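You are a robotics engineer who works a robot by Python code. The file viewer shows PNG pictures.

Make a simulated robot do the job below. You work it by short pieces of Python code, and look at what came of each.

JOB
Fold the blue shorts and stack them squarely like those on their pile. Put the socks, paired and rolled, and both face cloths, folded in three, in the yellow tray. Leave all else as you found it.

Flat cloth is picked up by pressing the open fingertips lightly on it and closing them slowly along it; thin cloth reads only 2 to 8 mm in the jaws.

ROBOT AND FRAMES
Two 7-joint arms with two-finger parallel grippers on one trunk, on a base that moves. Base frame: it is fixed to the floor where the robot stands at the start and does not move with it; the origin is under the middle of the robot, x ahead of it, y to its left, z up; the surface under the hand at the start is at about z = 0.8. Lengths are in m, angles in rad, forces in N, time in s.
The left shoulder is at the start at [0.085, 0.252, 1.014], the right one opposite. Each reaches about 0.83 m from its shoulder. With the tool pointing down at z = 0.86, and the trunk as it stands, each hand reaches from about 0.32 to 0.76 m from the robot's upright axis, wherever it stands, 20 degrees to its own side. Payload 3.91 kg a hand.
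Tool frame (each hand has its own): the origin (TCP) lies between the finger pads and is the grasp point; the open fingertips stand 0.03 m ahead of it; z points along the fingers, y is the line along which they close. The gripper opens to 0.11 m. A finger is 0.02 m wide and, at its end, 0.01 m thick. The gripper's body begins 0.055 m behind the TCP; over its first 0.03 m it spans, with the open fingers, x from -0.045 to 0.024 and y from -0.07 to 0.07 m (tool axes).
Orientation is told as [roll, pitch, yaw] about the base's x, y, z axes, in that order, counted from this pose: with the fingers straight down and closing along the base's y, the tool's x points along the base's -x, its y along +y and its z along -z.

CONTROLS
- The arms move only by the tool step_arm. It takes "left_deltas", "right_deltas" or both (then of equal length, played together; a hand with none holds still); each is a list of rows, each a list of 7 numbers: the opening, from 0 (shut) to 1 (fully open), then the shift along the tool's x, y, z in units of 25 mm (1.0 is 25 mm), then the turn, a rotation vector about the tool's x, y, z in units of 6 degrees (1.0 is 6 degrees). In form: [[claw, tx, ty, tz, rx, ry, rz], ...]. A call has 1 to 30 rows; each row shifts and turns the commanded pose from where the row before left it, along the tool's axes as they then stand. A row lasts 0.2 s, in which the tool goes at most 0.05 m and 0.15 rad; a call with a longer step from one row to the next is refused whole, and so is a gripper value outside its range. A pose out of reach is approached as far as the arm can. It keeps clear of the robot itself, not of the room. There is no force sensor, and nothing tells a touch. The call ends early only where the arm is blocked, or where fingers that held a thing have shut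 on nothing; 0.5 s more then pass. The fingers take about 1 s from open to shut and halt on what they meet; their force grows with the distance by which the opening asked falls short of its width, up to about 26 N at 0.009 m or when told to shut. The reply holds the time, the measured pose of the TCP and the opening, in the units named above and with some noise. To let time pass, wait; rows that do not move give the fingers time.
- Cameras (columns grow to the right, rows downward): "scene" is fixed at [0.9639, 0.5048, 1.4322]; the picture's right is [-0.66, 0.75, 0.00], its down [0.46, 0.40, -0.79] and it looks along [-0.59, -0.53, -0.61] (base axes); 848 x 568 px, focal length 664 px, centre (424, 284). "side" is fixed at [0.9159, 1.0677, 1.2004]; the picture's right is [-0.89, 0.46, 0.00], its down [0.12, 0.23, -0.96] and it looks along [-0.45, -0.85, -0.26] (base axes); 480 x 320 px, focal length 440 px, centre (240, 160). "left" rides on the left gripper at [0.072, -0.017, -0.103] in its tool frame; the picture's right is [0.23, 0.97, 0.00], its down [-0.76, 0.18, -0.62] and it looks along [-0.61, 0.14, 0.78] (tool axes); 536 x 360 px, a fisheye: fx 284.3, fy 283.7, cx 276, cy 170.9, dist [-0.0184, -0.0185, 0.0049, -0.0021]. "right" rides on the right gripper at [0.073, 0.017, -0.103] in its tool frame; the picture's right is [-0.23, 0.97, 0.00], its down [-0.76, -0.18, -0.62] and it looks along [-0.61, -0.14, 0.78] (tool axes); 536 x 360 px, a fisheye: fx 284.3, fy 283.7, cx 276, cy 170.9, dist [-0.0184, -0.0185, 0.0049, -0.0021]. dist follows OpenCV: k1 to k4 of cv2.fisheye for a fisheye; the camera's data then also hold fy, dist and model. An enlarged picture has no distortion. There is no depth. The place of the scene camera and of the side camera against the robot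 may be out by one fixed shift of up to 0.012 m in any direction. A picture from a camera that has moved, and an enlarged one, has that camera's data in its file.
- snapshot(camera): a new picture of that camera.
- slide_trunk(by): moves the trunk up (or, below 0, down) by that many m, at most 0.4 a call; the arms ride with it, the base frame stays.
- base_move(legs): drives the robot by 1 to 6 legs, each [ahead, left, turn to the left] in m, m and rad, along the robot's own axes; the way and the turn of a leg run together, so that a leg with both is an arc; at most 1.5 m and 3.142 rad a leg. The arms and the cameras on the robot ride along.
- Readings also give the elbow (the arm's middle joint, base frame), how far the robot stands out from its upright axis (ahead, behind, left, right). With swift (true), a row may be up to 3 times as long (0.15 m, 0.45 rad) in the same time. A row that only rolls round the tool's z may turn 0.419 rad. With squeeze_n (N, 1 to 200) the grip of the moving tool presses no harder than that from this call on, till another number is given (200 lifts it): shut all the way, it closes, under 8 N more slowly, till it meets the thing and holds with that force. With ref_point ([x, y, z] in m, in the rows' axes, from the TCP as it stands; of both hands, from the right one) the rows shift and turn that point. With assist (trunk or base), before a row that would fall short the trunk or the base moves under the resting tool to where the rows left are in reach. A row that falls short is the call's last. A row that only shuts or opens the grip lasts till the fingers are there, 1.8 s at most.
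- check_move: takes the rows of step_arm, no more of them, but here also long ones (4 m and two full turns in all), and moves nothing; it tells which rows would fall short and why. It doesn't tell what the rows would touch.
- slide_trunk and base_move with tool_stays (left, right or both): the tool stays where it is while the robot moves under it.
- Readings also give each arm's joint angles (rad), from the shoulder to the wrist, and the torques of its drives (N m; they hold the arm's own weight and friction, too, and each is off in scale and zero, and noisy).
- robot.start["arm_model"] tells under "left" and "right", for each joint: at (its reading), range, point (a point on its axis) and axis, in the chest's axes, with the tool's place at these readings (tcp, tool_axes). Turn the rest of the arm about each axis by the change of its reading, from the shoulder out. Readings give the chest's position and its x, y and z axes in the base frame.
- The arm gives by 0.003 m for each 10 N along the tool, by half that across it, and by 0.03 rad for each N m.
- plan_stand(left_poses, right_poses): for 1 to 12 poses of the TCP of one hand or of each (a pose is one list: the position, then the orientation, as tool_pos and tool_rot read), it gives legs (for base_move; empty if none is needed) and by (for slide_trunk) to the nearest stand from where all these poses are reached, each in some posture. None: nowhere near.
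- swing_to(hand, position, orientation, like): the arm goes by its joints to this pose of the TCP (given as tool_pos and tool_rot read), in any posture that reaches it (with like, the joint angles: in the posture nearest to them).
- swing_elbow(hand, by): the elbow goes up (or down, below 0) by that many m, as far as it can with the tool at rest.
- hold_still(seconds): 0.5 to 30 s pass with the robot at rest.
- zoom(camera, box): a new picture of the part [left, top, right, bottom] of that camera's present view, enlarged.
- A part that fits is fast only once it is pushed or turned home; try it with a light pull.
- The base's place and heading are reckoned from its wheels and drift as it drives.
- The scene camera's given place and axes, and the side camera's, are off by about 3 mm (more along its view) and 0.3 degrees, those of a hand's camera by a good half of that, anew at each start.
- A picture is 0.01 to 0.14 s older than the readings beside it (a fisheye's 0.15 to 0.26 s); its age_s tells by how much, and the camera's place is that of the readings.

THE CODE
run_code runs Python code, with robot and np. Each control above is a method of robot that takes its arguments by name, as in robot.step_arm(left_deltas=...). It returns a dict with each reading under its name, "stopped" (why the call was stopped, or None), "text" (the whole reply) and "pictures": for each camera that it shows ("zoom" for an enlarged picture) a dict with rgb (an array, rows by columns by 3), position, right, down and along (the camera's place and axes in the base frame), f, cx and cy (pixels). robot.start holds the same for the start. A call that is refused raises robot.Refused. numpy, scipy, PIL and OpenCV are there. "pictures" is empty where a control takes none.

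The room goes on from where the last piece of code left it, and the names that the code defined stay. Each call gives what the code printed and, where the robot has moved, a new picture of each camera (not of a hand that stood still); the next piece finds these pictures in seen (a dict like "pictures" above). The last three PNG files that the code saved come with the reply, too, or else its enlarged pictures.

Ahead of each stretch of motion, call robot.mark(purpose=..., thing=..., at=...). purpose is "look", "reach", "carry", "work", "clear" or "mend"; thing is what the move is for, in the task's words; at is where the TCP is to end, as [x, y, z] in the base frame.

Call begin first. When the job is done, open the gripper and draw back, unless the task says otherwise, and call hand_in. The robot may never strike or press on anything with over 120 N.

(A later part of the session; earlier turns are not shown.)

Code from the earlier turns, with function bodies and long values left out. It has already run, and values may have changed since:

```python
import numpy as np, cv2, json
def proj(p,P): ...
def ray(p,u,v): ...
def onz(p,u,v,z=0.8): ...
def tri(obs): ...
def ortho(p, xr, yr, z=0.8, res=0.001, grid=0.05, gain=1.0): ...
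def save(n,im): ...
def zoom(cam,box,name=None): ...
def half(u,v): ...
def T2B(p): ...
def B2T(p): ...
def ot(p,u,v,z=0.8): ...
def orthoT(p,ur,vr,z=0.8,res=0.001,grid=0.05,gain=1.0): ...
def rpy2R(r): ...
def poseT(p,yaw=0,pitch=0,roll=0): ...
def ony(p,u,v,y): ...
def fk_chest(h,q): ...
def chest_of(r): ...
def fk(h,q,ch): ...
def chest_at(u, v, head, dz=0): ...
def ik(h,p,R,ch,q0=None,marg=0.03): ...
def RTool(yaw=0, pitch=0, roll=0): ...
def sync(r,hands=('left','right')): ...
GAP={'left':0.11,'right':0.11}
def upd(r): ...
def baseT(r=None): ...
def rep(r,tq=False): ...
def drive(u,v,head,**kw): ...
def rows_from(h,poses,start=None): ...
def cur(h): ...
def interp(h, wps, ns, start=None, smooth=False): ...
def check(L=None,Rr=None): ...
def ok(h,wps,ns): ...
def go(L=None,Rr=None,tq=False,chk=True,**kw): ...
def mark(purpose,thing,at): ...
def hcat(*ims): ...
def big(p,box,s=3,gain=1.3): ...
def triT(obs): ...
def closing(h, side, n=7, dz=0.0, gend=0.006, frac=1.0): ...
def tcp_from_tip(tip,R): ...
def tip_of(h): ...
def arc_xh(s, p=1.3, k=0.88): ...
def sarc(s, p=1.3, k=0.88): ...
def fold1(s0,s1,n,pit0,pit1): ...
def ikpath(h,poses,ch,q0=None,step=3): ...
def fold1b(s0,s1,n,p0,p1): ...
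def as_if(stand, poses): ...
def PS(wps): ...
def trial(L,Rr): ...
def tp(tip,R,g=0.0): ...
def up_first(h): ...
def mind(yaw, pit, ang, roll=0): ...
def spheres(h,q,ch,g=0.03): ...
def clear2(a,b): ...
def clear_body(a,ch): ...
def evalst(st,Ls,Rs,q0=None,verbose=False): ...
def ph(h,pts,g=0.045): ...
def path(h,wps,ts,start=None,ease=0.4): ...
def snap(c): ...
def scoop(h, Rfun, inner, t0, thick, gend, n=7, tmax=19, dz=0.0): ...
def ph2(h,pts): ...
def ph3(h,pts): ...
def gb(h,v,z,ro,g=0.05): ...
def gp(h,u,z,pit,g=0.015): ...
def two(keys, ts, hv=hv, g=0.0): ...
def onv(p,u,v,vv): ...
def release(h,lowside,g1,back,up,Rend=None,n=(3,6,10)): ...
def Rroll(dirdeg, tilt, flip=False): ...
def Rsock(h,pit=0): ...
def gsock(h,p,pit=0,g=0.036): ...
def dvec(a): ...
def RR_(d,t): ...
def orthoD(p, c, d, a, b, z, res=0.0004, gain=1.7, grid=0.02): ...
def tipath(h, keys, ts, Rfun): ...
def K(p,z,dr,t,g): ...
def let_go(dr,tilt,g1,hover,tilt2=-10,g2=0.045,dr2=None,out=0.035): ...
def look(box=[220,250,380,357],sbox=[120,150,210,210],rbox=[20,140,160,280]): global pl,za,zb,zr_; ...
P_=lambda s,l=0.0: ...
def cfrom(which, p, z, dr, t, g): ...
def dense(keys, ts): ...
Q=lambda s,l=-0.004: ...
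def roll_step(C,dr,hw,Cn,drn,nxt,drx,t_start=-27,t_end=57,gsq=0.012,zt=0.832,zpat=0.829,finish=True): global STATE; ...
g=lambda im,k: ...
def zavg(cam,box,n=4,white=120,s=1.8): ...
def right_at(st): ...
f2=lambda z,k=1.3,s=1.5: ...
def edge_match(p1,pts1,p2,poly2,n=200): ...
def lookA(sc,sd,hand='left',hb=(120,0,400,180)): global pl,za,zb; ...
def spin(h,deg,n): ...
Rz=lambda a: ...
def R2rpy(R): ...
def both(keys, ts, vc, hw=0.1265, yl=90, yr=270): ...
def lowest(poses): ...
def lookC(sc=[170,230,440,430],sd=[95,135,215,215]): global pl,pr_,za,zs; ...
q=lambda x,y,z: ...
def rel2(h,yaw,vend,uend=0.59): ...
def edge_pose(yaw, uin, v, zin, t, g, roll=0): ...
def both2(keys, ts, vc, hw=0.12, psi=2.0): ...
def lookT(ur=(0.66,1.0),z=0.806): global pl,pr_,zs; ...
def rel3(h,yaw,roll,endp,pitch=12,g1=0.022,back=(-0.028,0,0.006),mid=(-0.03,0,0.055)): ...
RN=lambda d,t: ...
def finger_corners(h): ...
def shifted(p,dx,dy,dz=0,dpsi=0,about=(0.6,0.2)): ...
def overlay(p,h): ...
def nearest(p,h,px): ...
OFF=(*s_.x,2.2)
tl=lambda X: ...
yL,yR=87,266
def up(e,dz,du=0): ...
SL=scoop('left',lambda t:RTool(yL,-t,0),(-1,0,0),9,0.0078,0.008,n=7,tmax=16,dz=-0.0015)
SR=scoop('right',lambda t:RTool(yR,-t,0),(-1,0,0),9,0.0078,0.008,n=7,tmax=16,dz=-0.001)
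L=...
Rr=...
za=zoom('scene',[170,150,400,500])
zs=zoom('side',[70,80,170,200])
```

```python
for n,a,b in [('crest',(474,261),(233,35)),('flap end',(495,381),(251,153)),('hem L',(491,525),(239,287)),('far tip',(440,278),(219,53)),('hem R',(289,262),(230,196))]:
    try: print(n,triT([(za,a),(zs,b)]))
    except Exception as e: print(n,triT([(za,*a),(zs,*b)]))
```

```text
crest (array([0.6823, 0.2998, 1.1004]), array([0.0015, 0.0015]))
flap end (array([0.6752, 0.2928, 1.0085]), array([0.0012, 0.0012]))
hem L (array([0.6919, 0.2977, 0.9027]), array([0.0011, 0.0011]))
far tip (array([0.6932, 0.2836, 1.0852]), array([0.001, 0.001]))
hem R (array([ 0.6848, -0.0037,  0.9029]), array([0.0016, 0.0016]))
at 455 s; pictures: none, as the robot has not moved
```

```python
mark('carry','purple face cloth',(0.72,-1.045,1.105))
r=drive(0.148,-1.182,2)
GAP['left']=GAP['right']=0.0
pl=snap('left'); pr_=snap('right'); zs=zoom('side',[30,60,150,140])
a=orthoT(pl,(0.45,1.05),(-1.3,-0.8),z=0.847,res=0.001,grid=0.02,gain=1.5); b=orthoT(pr_,(0.45,1.05),(-1.55,-1.05),z=0.847,res=0.001,grid=0.02,gain=1.5)
save('o.png',hcat(a,b)); save('z1.png',f2(zs,1.3,2))
print(tip_of('left'),tip_of('right'))
```

```text
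t=466.8 stop=None base=[ 0.141  -1.1973  2.4115] chest=[ 0.212 -1.199  1.023]
 l T=[ 0.7174 -1.0492  1.1053] gap=0.0109 err(mm)=[0. 0. 0.] rot=0.0 q=[ 2.64  0.34 -1.42  1.17 -1.35  1.94 -0.68]
 r T=[ 0.7253 -1.2883  1.104 ] gap=0.0109 err(mm)=[0. 0. 0.] rot=0.0 q=[ 2.71  0.3  -1.56  1.16 -1.25  1.86 -0.65]
[ 0.72031856 -1.0490634   1.07544689] [ 0.72844138 -1.28824606  1.07416209]
at 467 s; pictures: scene, right, left, side, o.png, z1.png
```

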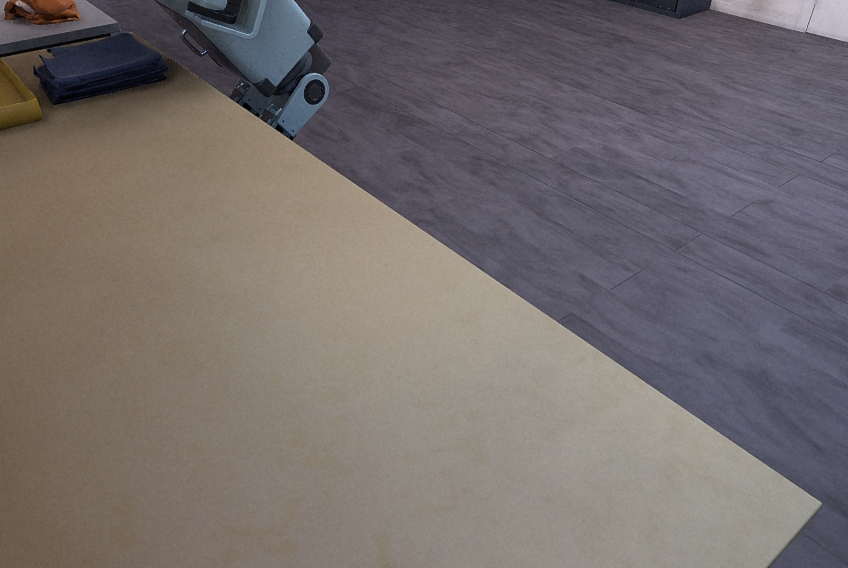

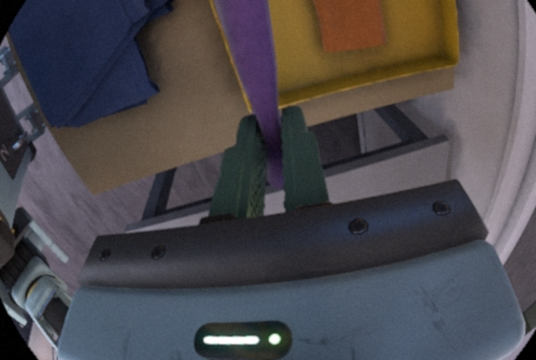

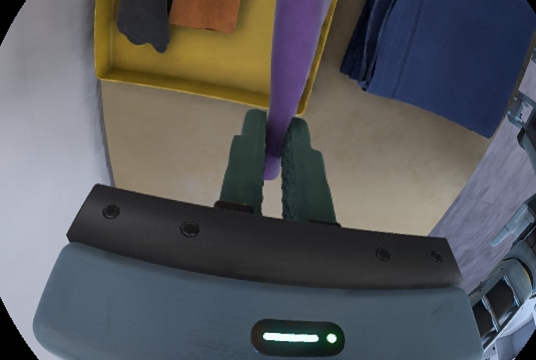

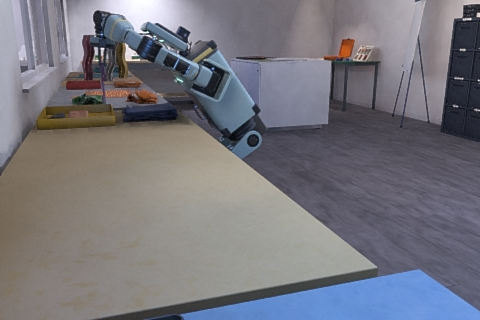

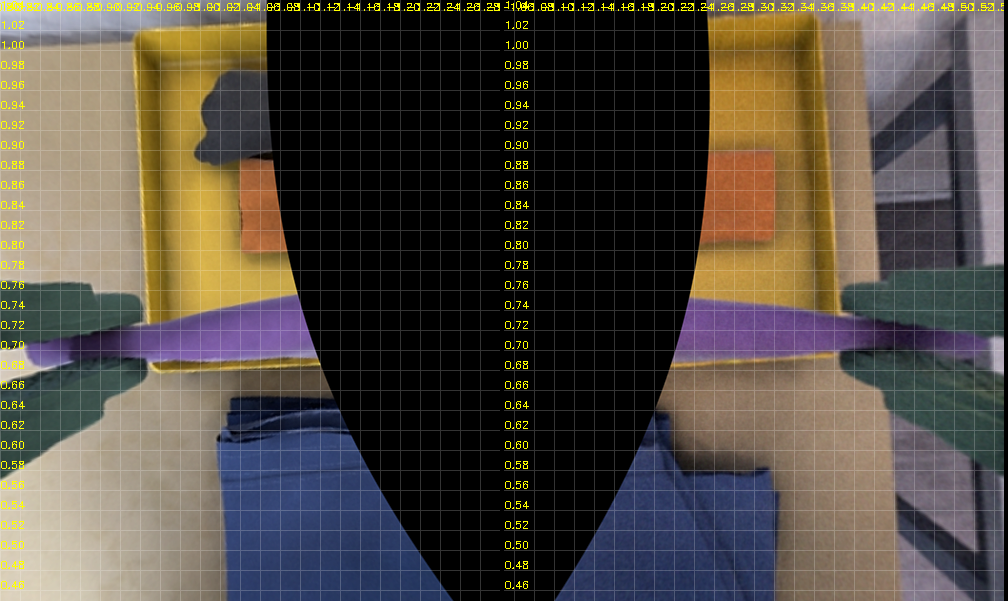

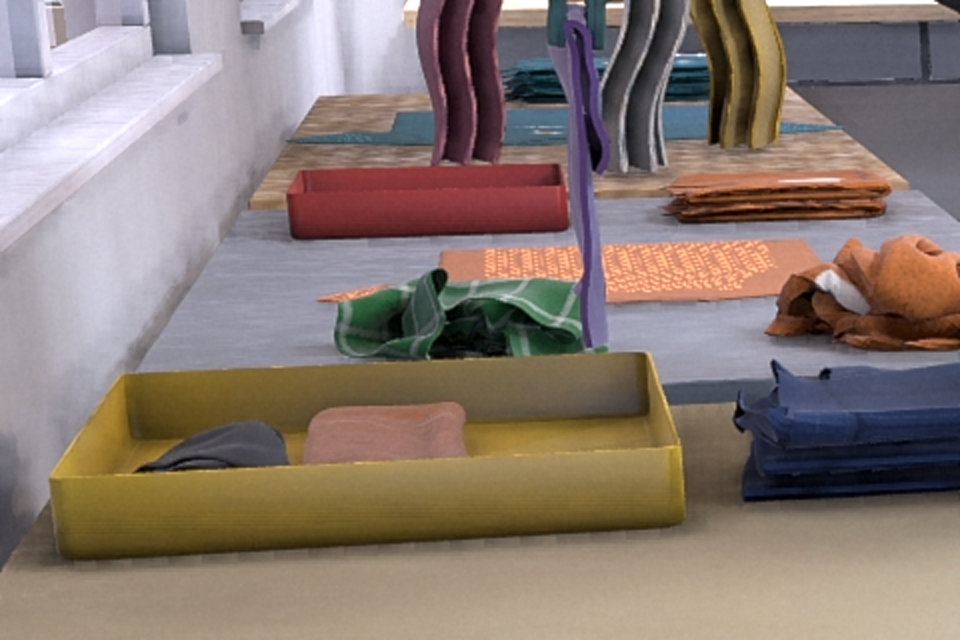

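```python
keys=[(0.717,1.035,6,0,0,0),(0.701,1.006,6,0,0,0),(0.699,0.987,7,0,0,0),(0.720,0.971,10,0,0,0),(0.766,0.928,15,0,0,0),(0.816,0.887,18,0,0,0)]
L,Rr=both2(keys,[4,8,11,14,19,25],vc=[-1.173,-1.177,-1.179,-1.179,-1.179,-1.179],hw=0.1198)
print(trial(L,Rr))
mark('work','purple face cloth',B2T(L[-1][0]))
r=go(L,Rr)
lookT((0.64,0.92),0.803)
```

```text
every row is in reach
t=473.2 stop=None base=[ 0.141  -1.1972  2.4115] chest=[ 0.212 -1.198  1.023]
 l T=[ 0.802  -1.0586  0.9149] gap=0.0109 err(mm)=[-0.5  0.9 -0.6] rot=0.1 q=[ 2.33  0.38 -1.55  1.31 -1.71  1.49 -0.63]
 r T=[ 0.8107 -1.2981  0.9159] gap=0.0109 err(mm)=[-0.3  1.1  0.4] rot=0.2 q=[ 2.42  0.39 -1.7   1.33 -1.6   1.4  -0.62]
at 473 s; pictures: scene, right, left, side, o.png, z2.png, z1.png
```

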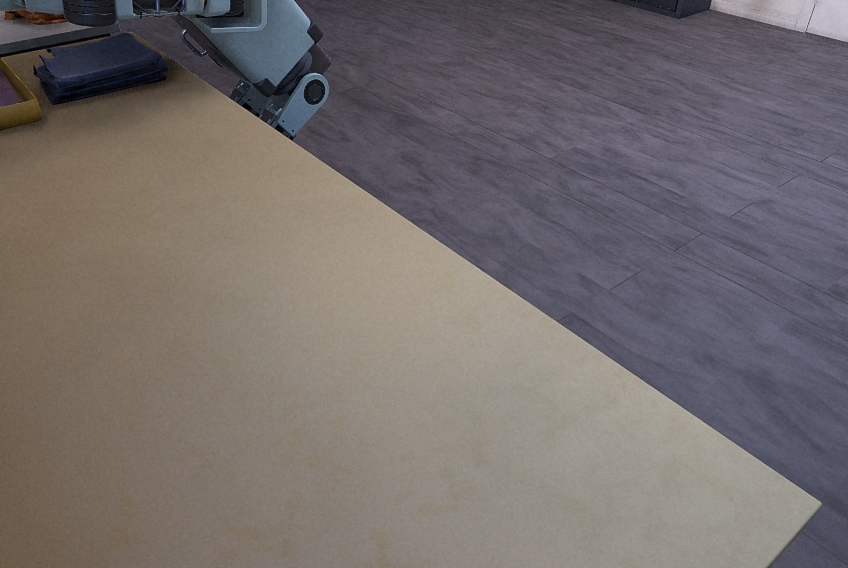

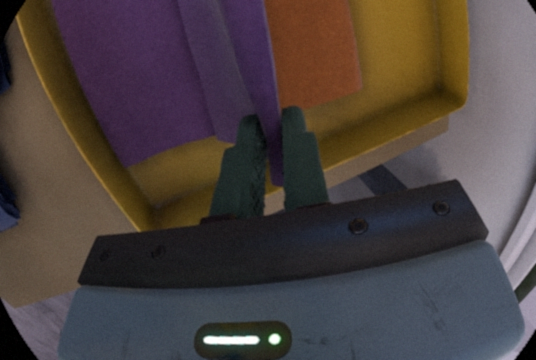

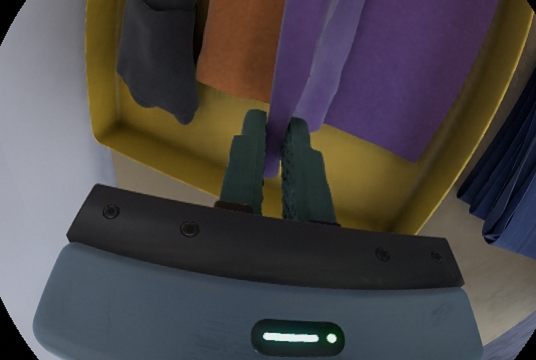

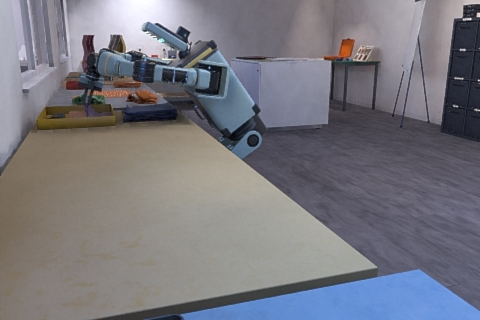

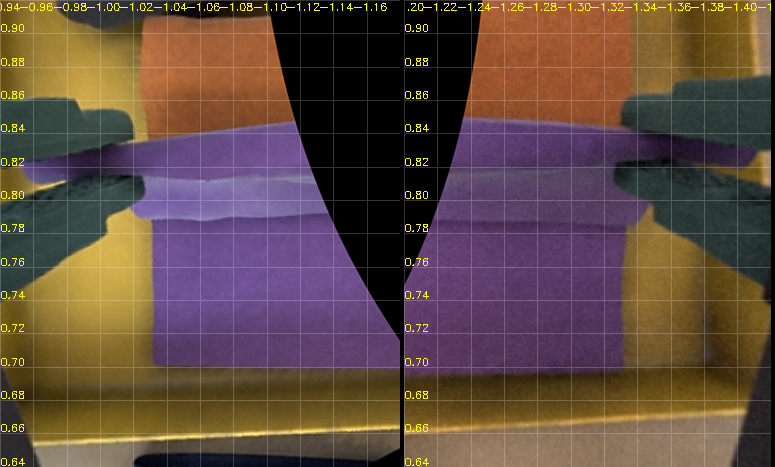

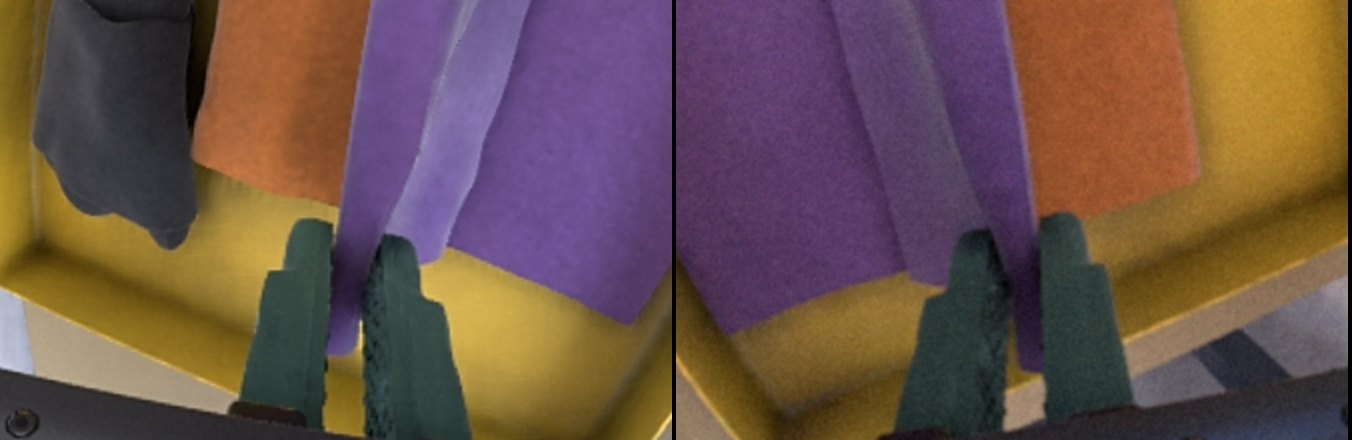

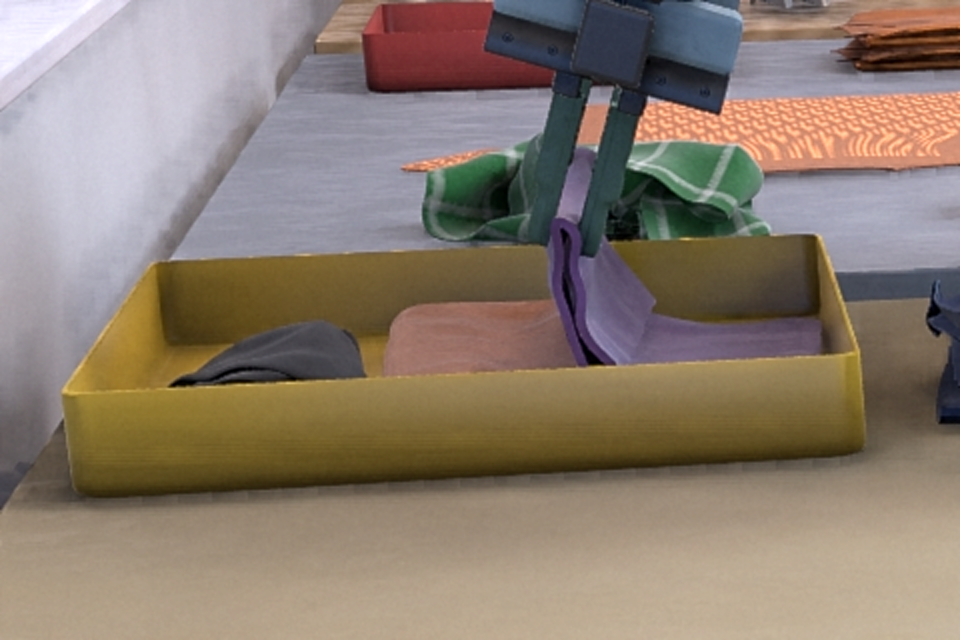

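```python
keys=[(0.787,0.888,20,0,0,0),(0.759,0.877,20,0,0,0,0.001,-0.001),(0.737,0.853,16,0,0,0,0.002,-0.002),(0.722,0.821,8,0,0,0,0.002,-0.002)]
L,Rr=both2(keys,[4,8,12,17],vc=-1.179,hw=0.1198)
print(trial(L,Rr),lowest(L),lowest(Rr))
mark('work','purple face cloth',B2T(L[-1][0]))
r=go(L,Rr)
lookT((0.64,0.92),0.812)
```

```text
every row is in reach 0.8954 0.8954
t=477.2 stop=None base=[ 0.141  -1.1972  2.4115] chest=[ 0.212 -1.199  1.023]
 l T=[ 0.7153 -1.059   0.8508] gap=0.0109 err(mm)=[-0.3  0.4  0.1] rot=0.3 q=[ 2.26  0.5  -1.59  1.62 -1.64  1.52 -0.44]
 r T=[ 0.72   -1.2981  0.8509] gap=0.0109 err(mm)=[0.  0.9 0.2] rot=0.1 q=[ 2.37  0.49 -1.74  1.64 -1.54  1.42 -0.42]
at 477 s; pictures: scene, right, left, side, o.png, z2.png, z1.png
```

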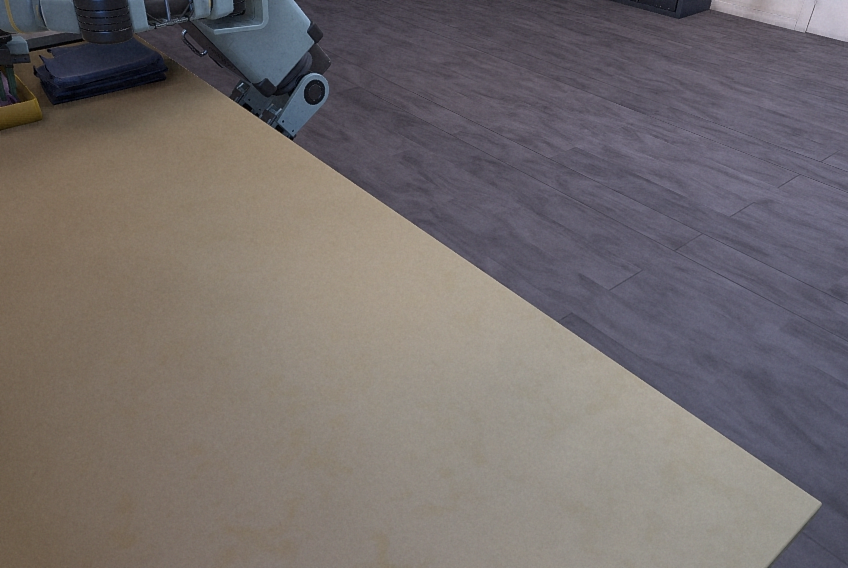

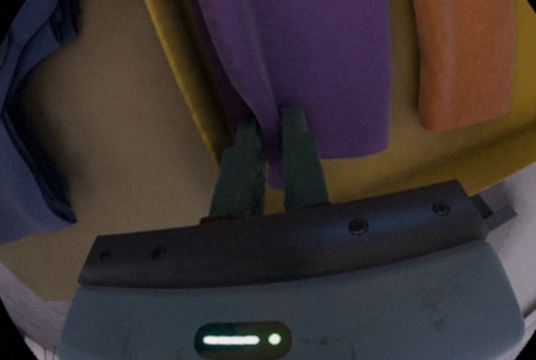

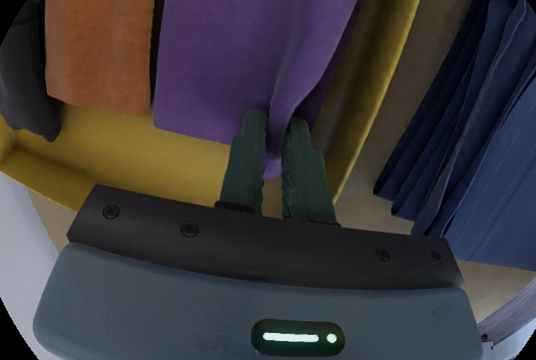

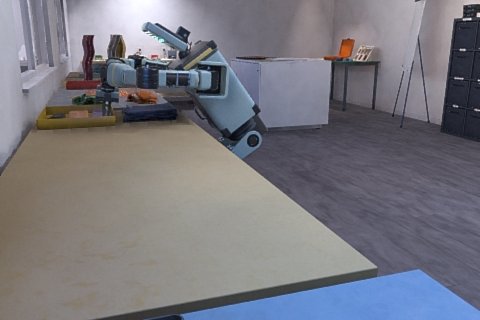

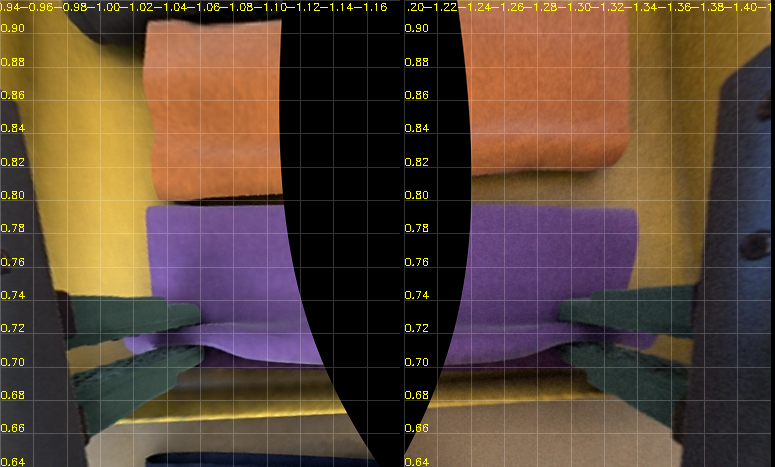

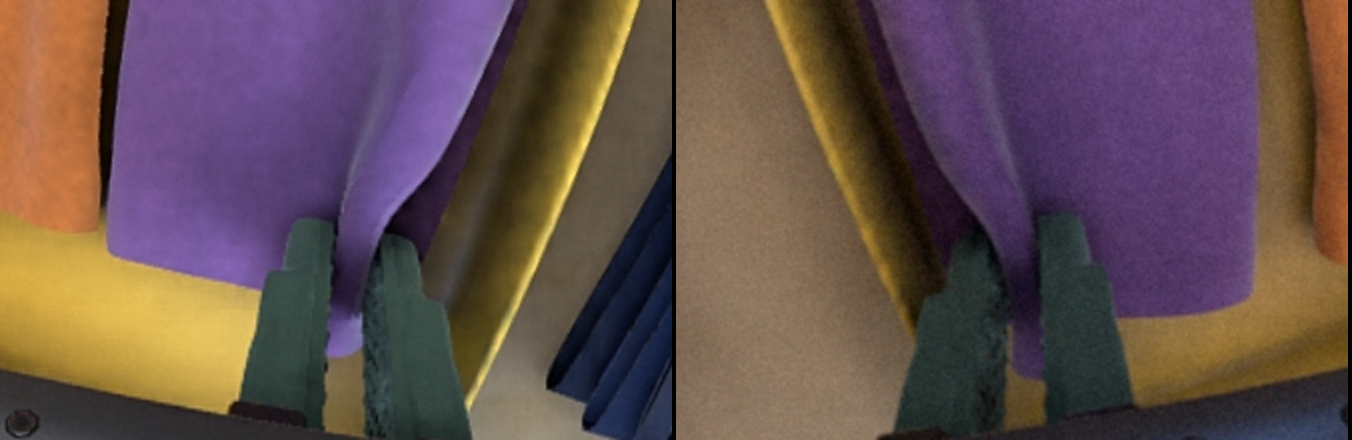

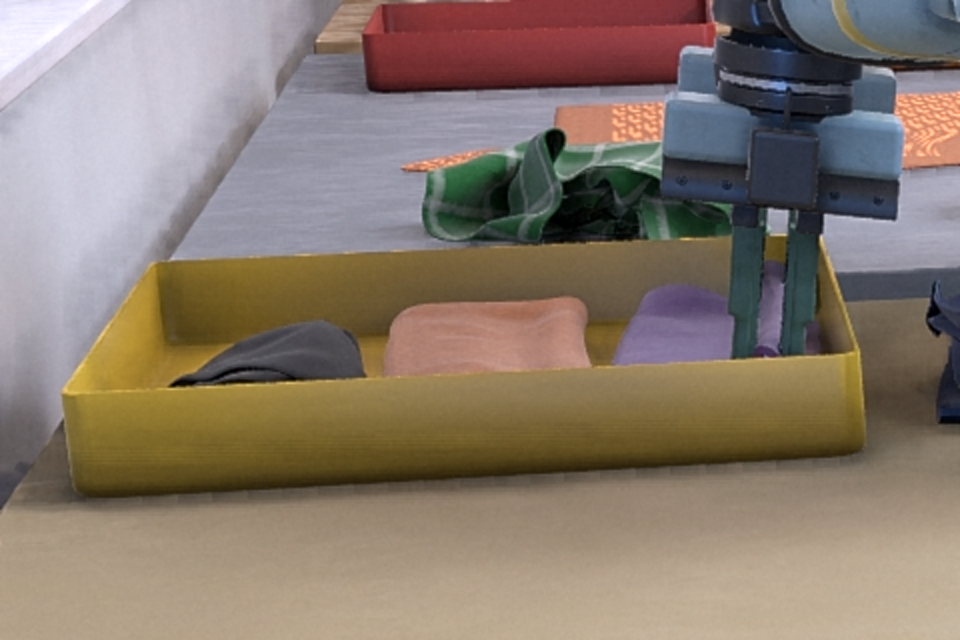

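```python
L=rel3('left',90,0,(0.745,-1.055,0.94),pitch=8,g1=0.024,back=(-0.003,0,0.012),mid=(0.002,0,0.055))
Rr=rel3('right',270,0,(0.750,-1.303,0.94),pitch=8,g1=0.024,back=(-0.002,0,0.012),mid=(0.003,0,0.055))
print(trial(L,Rr))
for s in Rr:
    p=B2T(s[0]); R=s[1]; y=B2T(R[:,1]); y=y*np.sign(-y[0]); t=p+0.03*B2T(R[:,2]); 
    print(np.round(t,4),round(s[2],4),'near finger tip outer',np.round(t+y*(s[2]/2+0.01),4)[[0,2]])
```

```text
every row is in reach
[ 0.7274 -1.2987  0.8215] 0.0175 near finger tip outer [0.7089 0.8188]
[ 0.7307 -1.2986  0.8219] 0.024 near finger tip outer [0.7089 0.8188]
[ 0.73   -1.2986  0.8243] 0.024 near finger tip outer [0.7083 0.8213]
[ 0.7291 -1.2986  0.8284] 0.024 near finger tip outer [0.7073 0.8253]
[ 0.7287 -1.2986  0.8339] 0.024 near finger tip outer [0.7069 0.8308]
[ 0.7295 -1.2986  0.8448] 0.0277 near finger tip outer [0.7059 0.8415]
[ 0.7314 -1.2986  0.8612] 0.0313 near finger tip outer [0.706  0.8576]
[ 0.7337 -1.2986  0.8769] 0.035 near finger tip outer [0.7064 0.8731]
[ 0.7365 -1.299   0.8913] 0.04 near finger tip outer [0.7068 0.8871]
[ 0.7403 -1.3     0.9064] 0.045 near finger tip outer [0.7082 0.9019]
[ 0.7443 -1.3012  0.9206] 0.05 near finger tip outer [0.7097 0.9158]
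[ 0.7478 -1.3023  0.9324] 0.055 near finger tip outer [0.7107 0.9271]
[ 0.75  -1.303  0.94 ] 0.06 near finger tip outer [0.7104 0.9344]
at 477 s; pictures: scene, side
```

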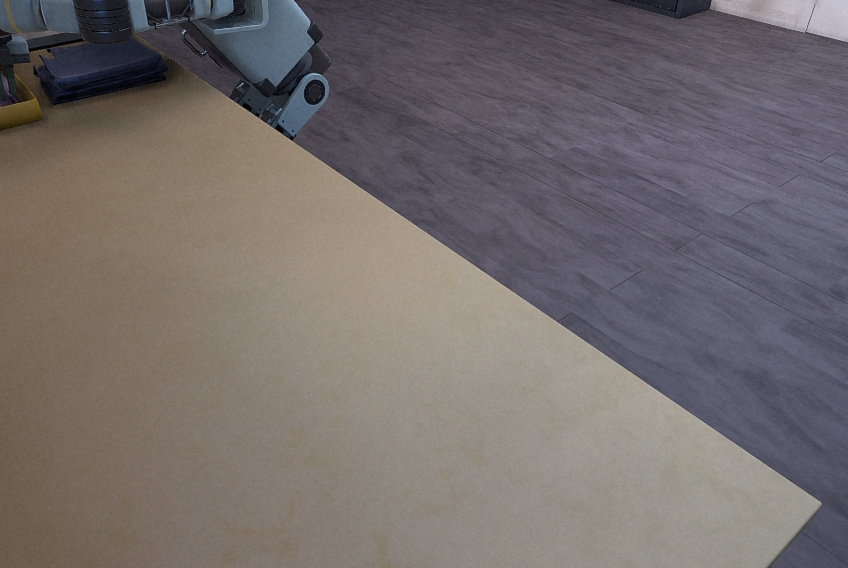

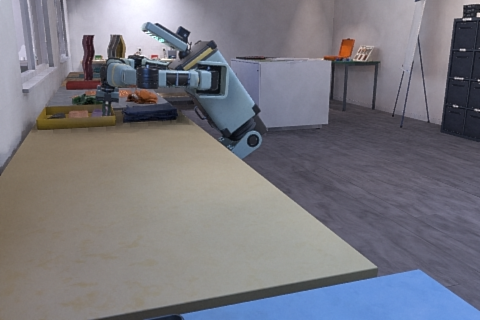

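```python
L=rel3('left',90,0,(0.745,-1.055,0.94),pitch=8,g1=0.024,back=(-0.006,0,0.010),mid=(-0.002,0,0.055))
Rr=rel3('right',270,0,(0.750,-1.303,0.94),pitch=8,g1=0.024,back=(-0.005,0,0.010),mid=(-0.001,0,0.055))
mark('clear','purple face cloth',B2T(L[-1][0]))
r=go(L,Rr)
lookT((0.64,1.02),0.815)
```

```text
t=480.2 stop=None base=[ 0.141  -1.1972  2.4115] chest=[ 0.212 -1.198  1.023]
 l T=[ 0.7407 -1.0541  0.9701] gap=0.0598 err(mm)=[-0.2  1.   0.4] rot=0.1 q=[ 2.43  0.42 -1.5   1.4  -1.49  1.7  -0.59]
 r T=[ 0.7459 -1.3024  0.9695] gap=0.0598 err(mm)=[ 0.1  0.7 -0.2] rot=0.1 q=[ 2.51  0.44 -1.63  1.43 -1.41  1.62 -0.58]
at 480 s; pictures: scene, right, left, side, o.png, z2.png, z1.png
```

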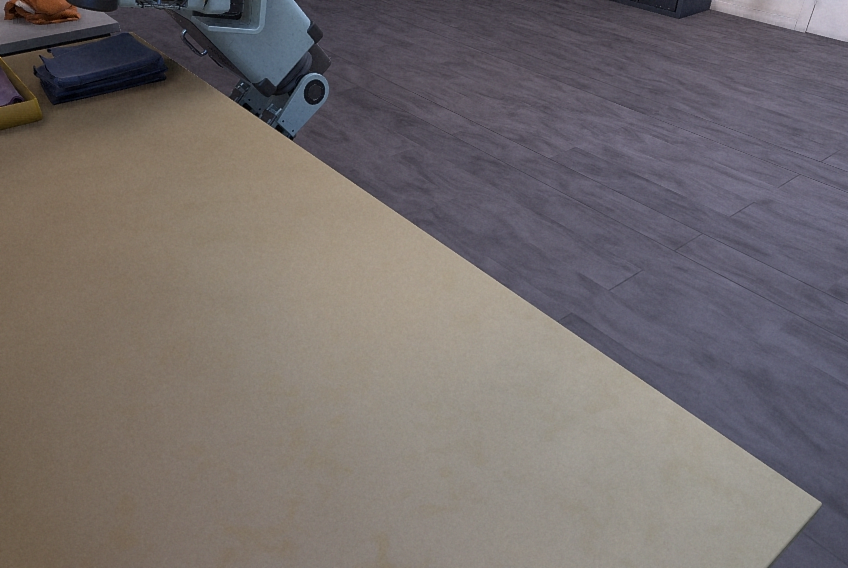

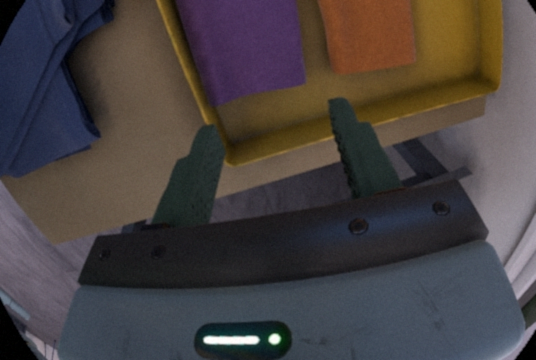

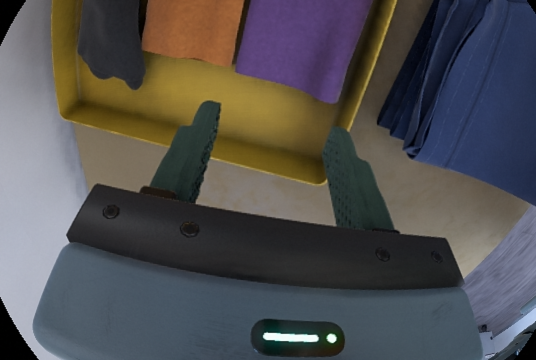

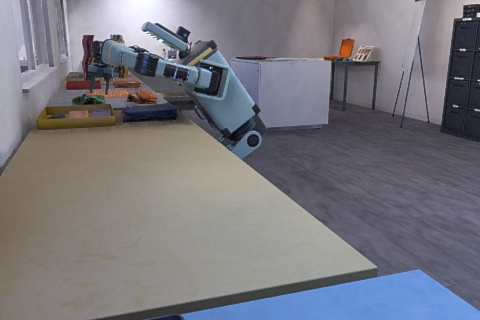

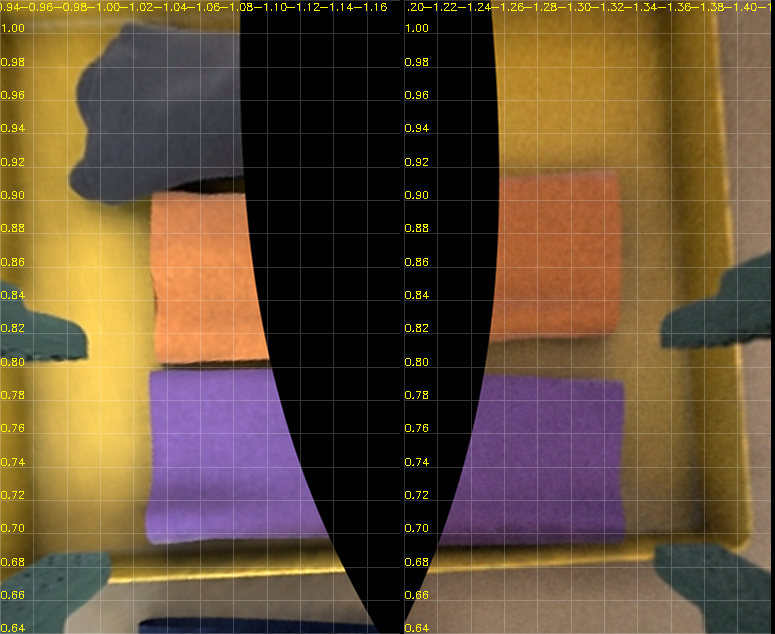

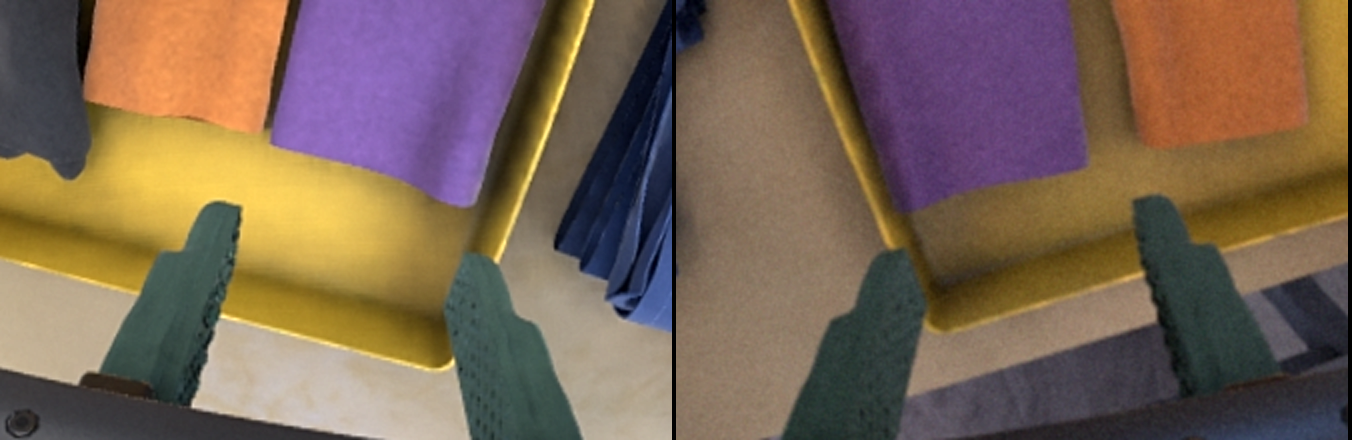

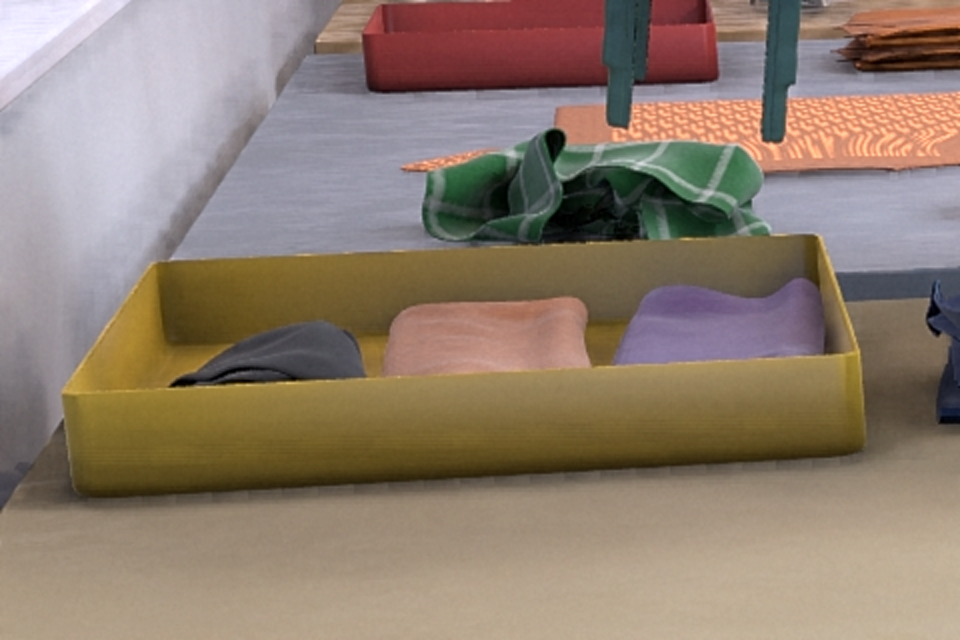

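```python
za=zoom('scene',[0,20,180,140]); zs=zoom('side',[85,95,185,135]); zl=zoom('left',[60,0,380,120]); zr=zoom('right',[160,0,440,120])
save('z1.png',f2(za,1.7,1.4)); save('z2.png',f2(zs,1.4,2)); save('z3.png',hcat(f2(zl,1.5,1.3),f2(zr,2.0,1.3)))
```

```text
at 480 s; pictures: z1.png, z2.png, z3.png
```

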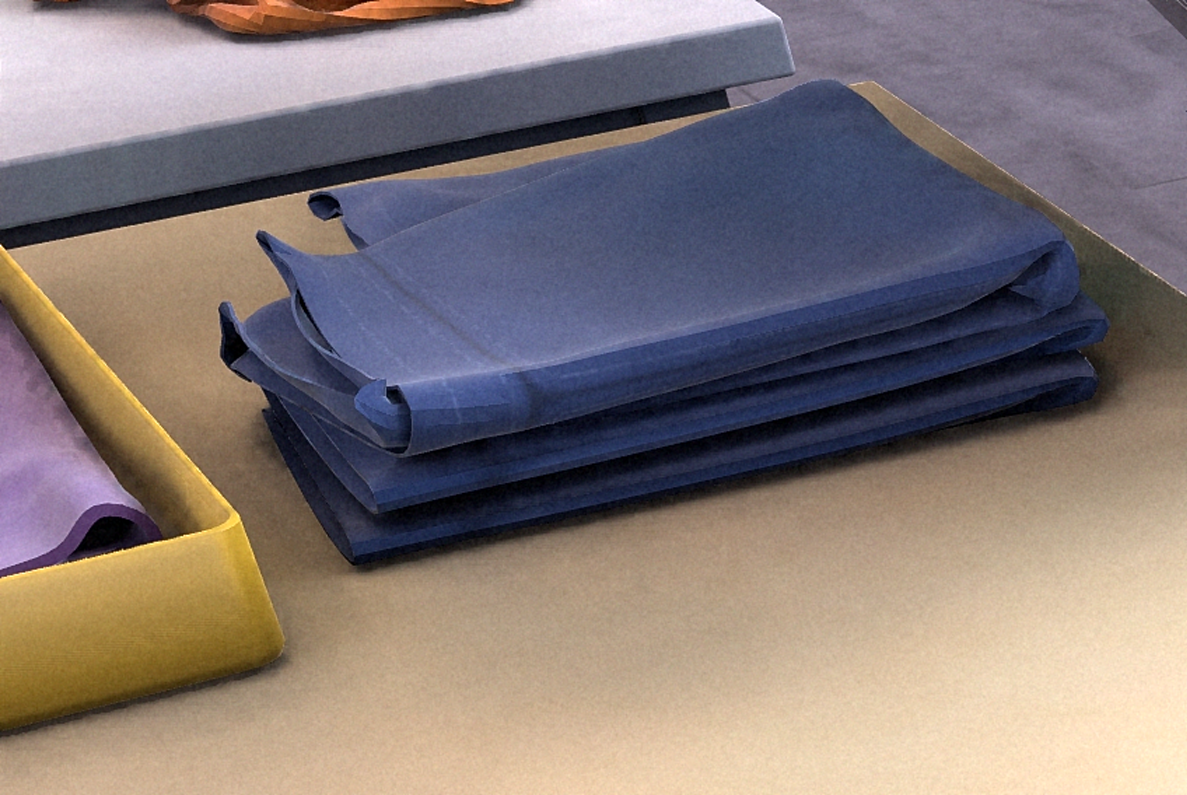

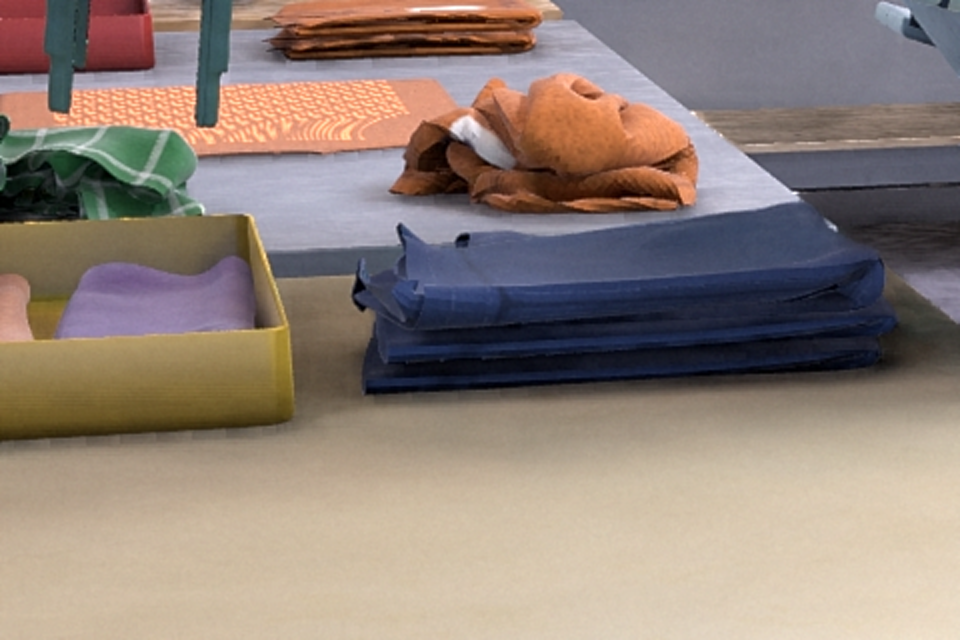

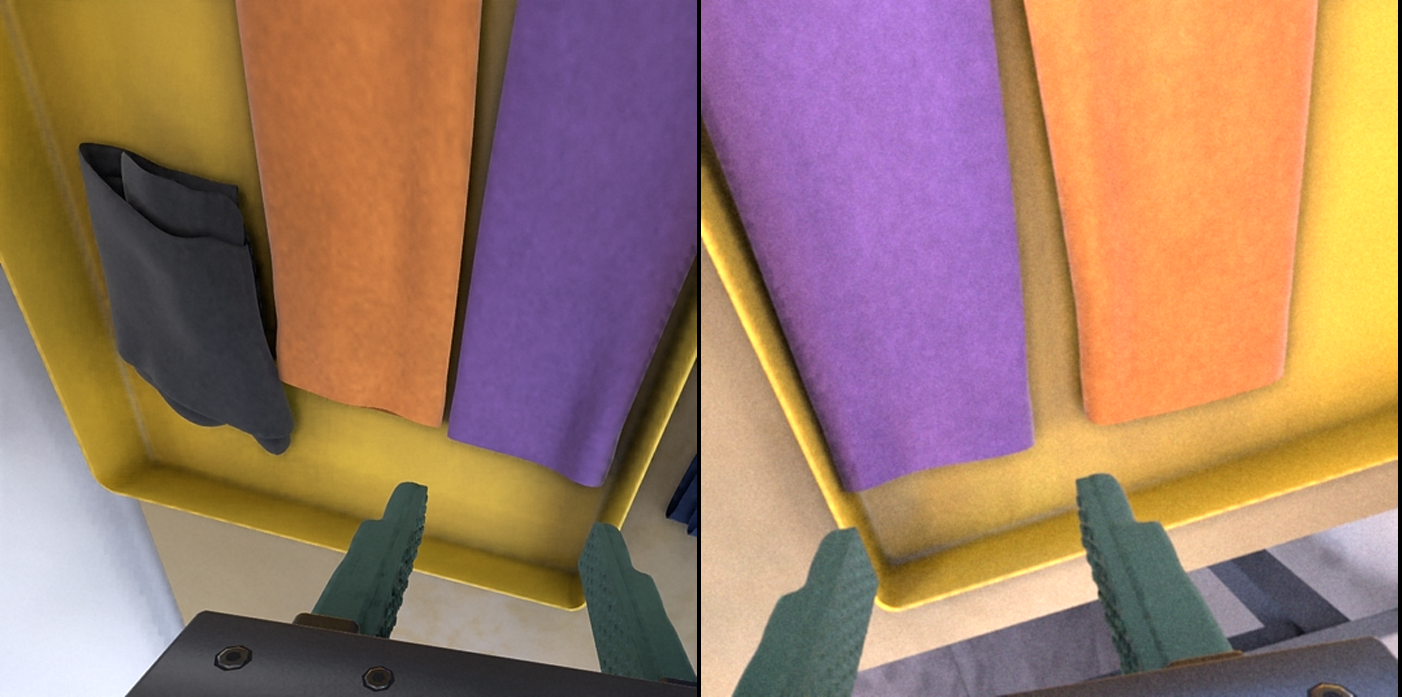

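```python
za2=zoom('scene',[0,70,60,130]); zs2=zoom('side',[55,100,125,130])
zl2=zoom('left',[220,30,360,120]); zr2=zoom('right',[190,30,330,120])
save('z1.png',f2(za2,1.9,1.0)); save('z2.png',f2(zs2,1.5,2)); save('z3.png',hcat(f2(zl2,1.5,1.3),f2(zr2,2.2,1.3)))
print(za2['rgb'].shape,zs2['rgb'].shape,zl2['rgb'].shape)
```

```text
(568, 848, 3) (320, 480, 3) (536, 536, 3)
at 480 s; pictures: z1.png, z2.png, z3.png
```

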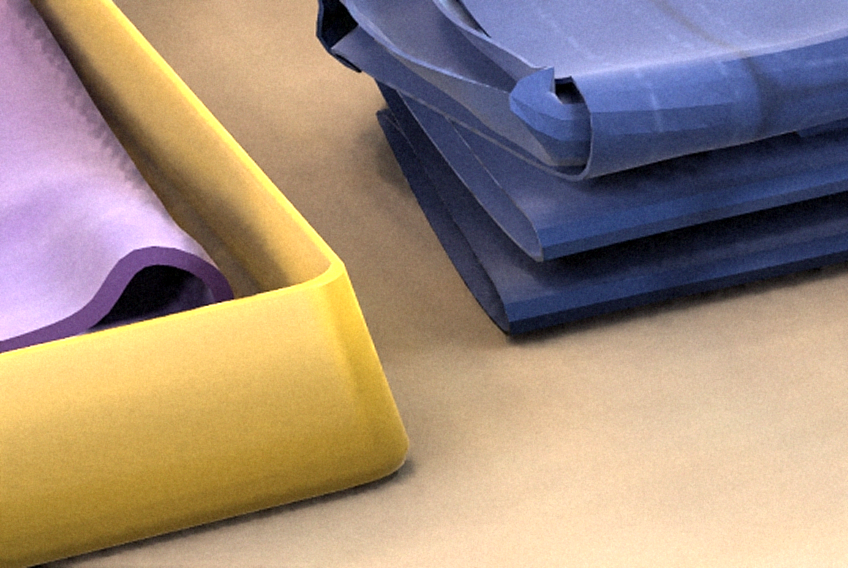

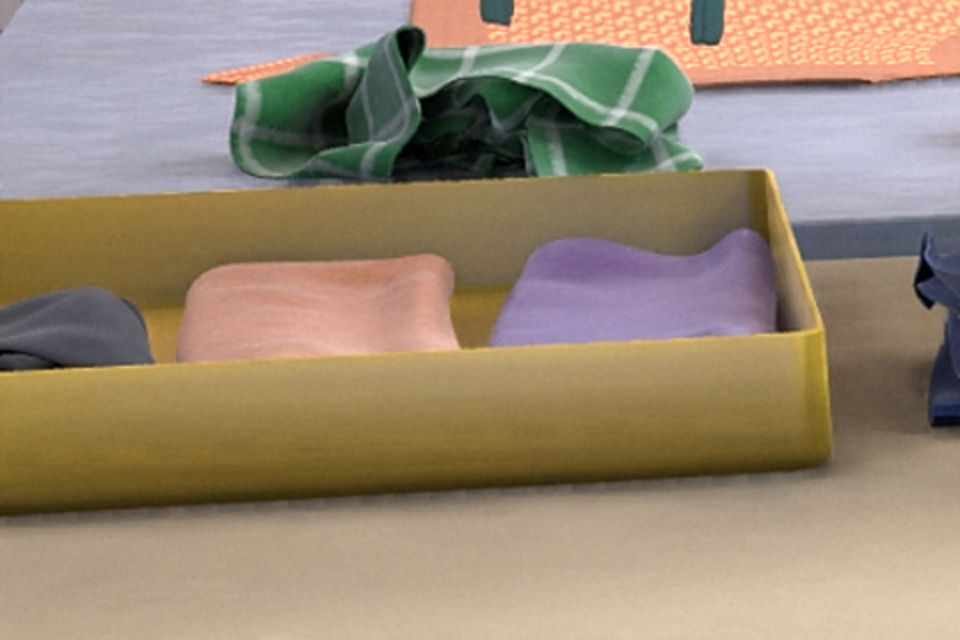

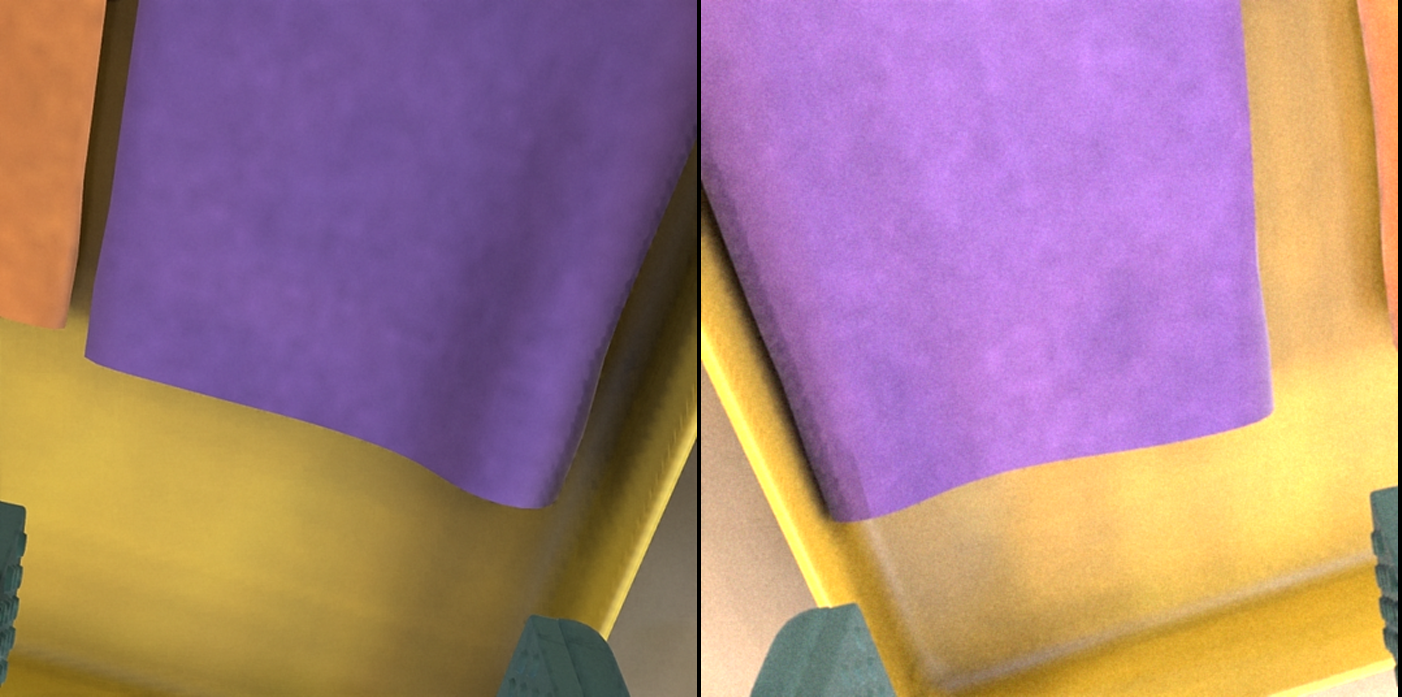

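```python
def hit(p,x,y,ax,val):
    o=B2T(p['position']); d=B2T(ray(p,x,y)); return o+d*(val-o[ax])/d[ax]
cs=hit(za2,338,259,2,0.847); cb=hit(za2,405,462,2,0.797); cl=hit(zl,578/1.3,608/1.3,2,0.847)
print('corner scene',cs,cb,'left',cl)
top=hit(zl2,520/1.3,507/1.3,2,0.828); flat=hit(zl2,300/1.3,420/1.3,2,0.815)
print(top,flat)
dv=cs[1]-cl[1]
print('bulb top',hit(za2,150,247,1,top[1]+dv),'flat',hit(za2,10,338,1,flat[1]+dv))
# right end, from the side camera
cr=hit(zs2,768/2,170/2,2,0.847); print(cr)
for n,x,y in [('crest',745,229),('valley',680,256),('far fold',570,238),('orange crest',425,254),('orange top',250,262)]:
    print(n,np.round(hit(zs2,x/2,y/2,1,cr[1]+0.052),4))
```

```text
corner scene [ 0.64283007 -1.03125079  0.847     ] [ 0.64495529 -1.02781359  0.797     ] left [ 0.68050085 -0.95378463  0.847     ]
[ 0.7021031  -1.03216052  0.828     ] [ 0.75011634 -1.03056982  0.815     ]
bulb top [ 0.67184206 -1.10962668  0.83279908] flat [ 0.70857968 -1.10803598  0.81925904]
[ 0.65564238 -1.42681138  0.847     ]
crest [ 0.6678 -1.3748  0.8301]
valley [ 0.6943 -1.3748  0.8201]
far fold [ 0.7367 -1.3748  0.8295]
orange crest [ 0.7932 -1.3748  0.8256]
orange top [ 0.8601 -1.3748  0.8255]
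at 480 s; pictures: none, as the robot has not moved
```

```python
L=path('left',[tp((0.70,-1.045,1.0),None,0.085),tp((0.56,-1.02,1.06),Rz(2)@RTool(90,8,0),0.11)],[4,11])
Rr=path('right',[tp((0.705,-1.315,1.0),None,0.085),tp((0.57,-1.34,1.06),Rz(2)@RTool(270,8,0),0.11)],[4,11])
print(trial(L,Rr))
mark('clear','yellow tray',B2T(L[-1][0]))
r=go(L,Rr)
pl=snap('left'); pr_=snap('right'); zs=zoom('side',[30,80,190,140])
zl=zoom('left',[60,0,460,130]); zr=zoom('right',[90,0,490,130])
save('z1.png',f2(zs,1.3,2)); save('z3.png',hcat(f2(zl,1.5,1.3),f2(zr,2.0,1.3)))
```

```text
Traceback (most recent call last):
  File "code195", line 1, in <module>
    L=path('left',[tp((0.70,-1.045,1.0),None,0.085),tp((0.56,-1.02,1.06),Rz(2)@RTool(90,8,0),0.11)],[4,11])
                   ~~^^^^^^^^^^^^^^^^^^^^^^^^^^^^^^
  File "code27", line 13, in tp
    def tp(tip,R,g=0.0): return (tcp_from_tip(tip,R),R,g)
                                 ~~~~~~~~~~~~^^^^^^^
  File "code20", line 2, in tcp_from_tip
    def tcp_from_tip(tip,R): return np.array(tip,float)-0.03*B2T(R[:,2])
                                                                 ~^^^^^
TypeError: 'NoneType' object is not subscriptable
at 480 s; pictures: none, as the robot has not moved
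```

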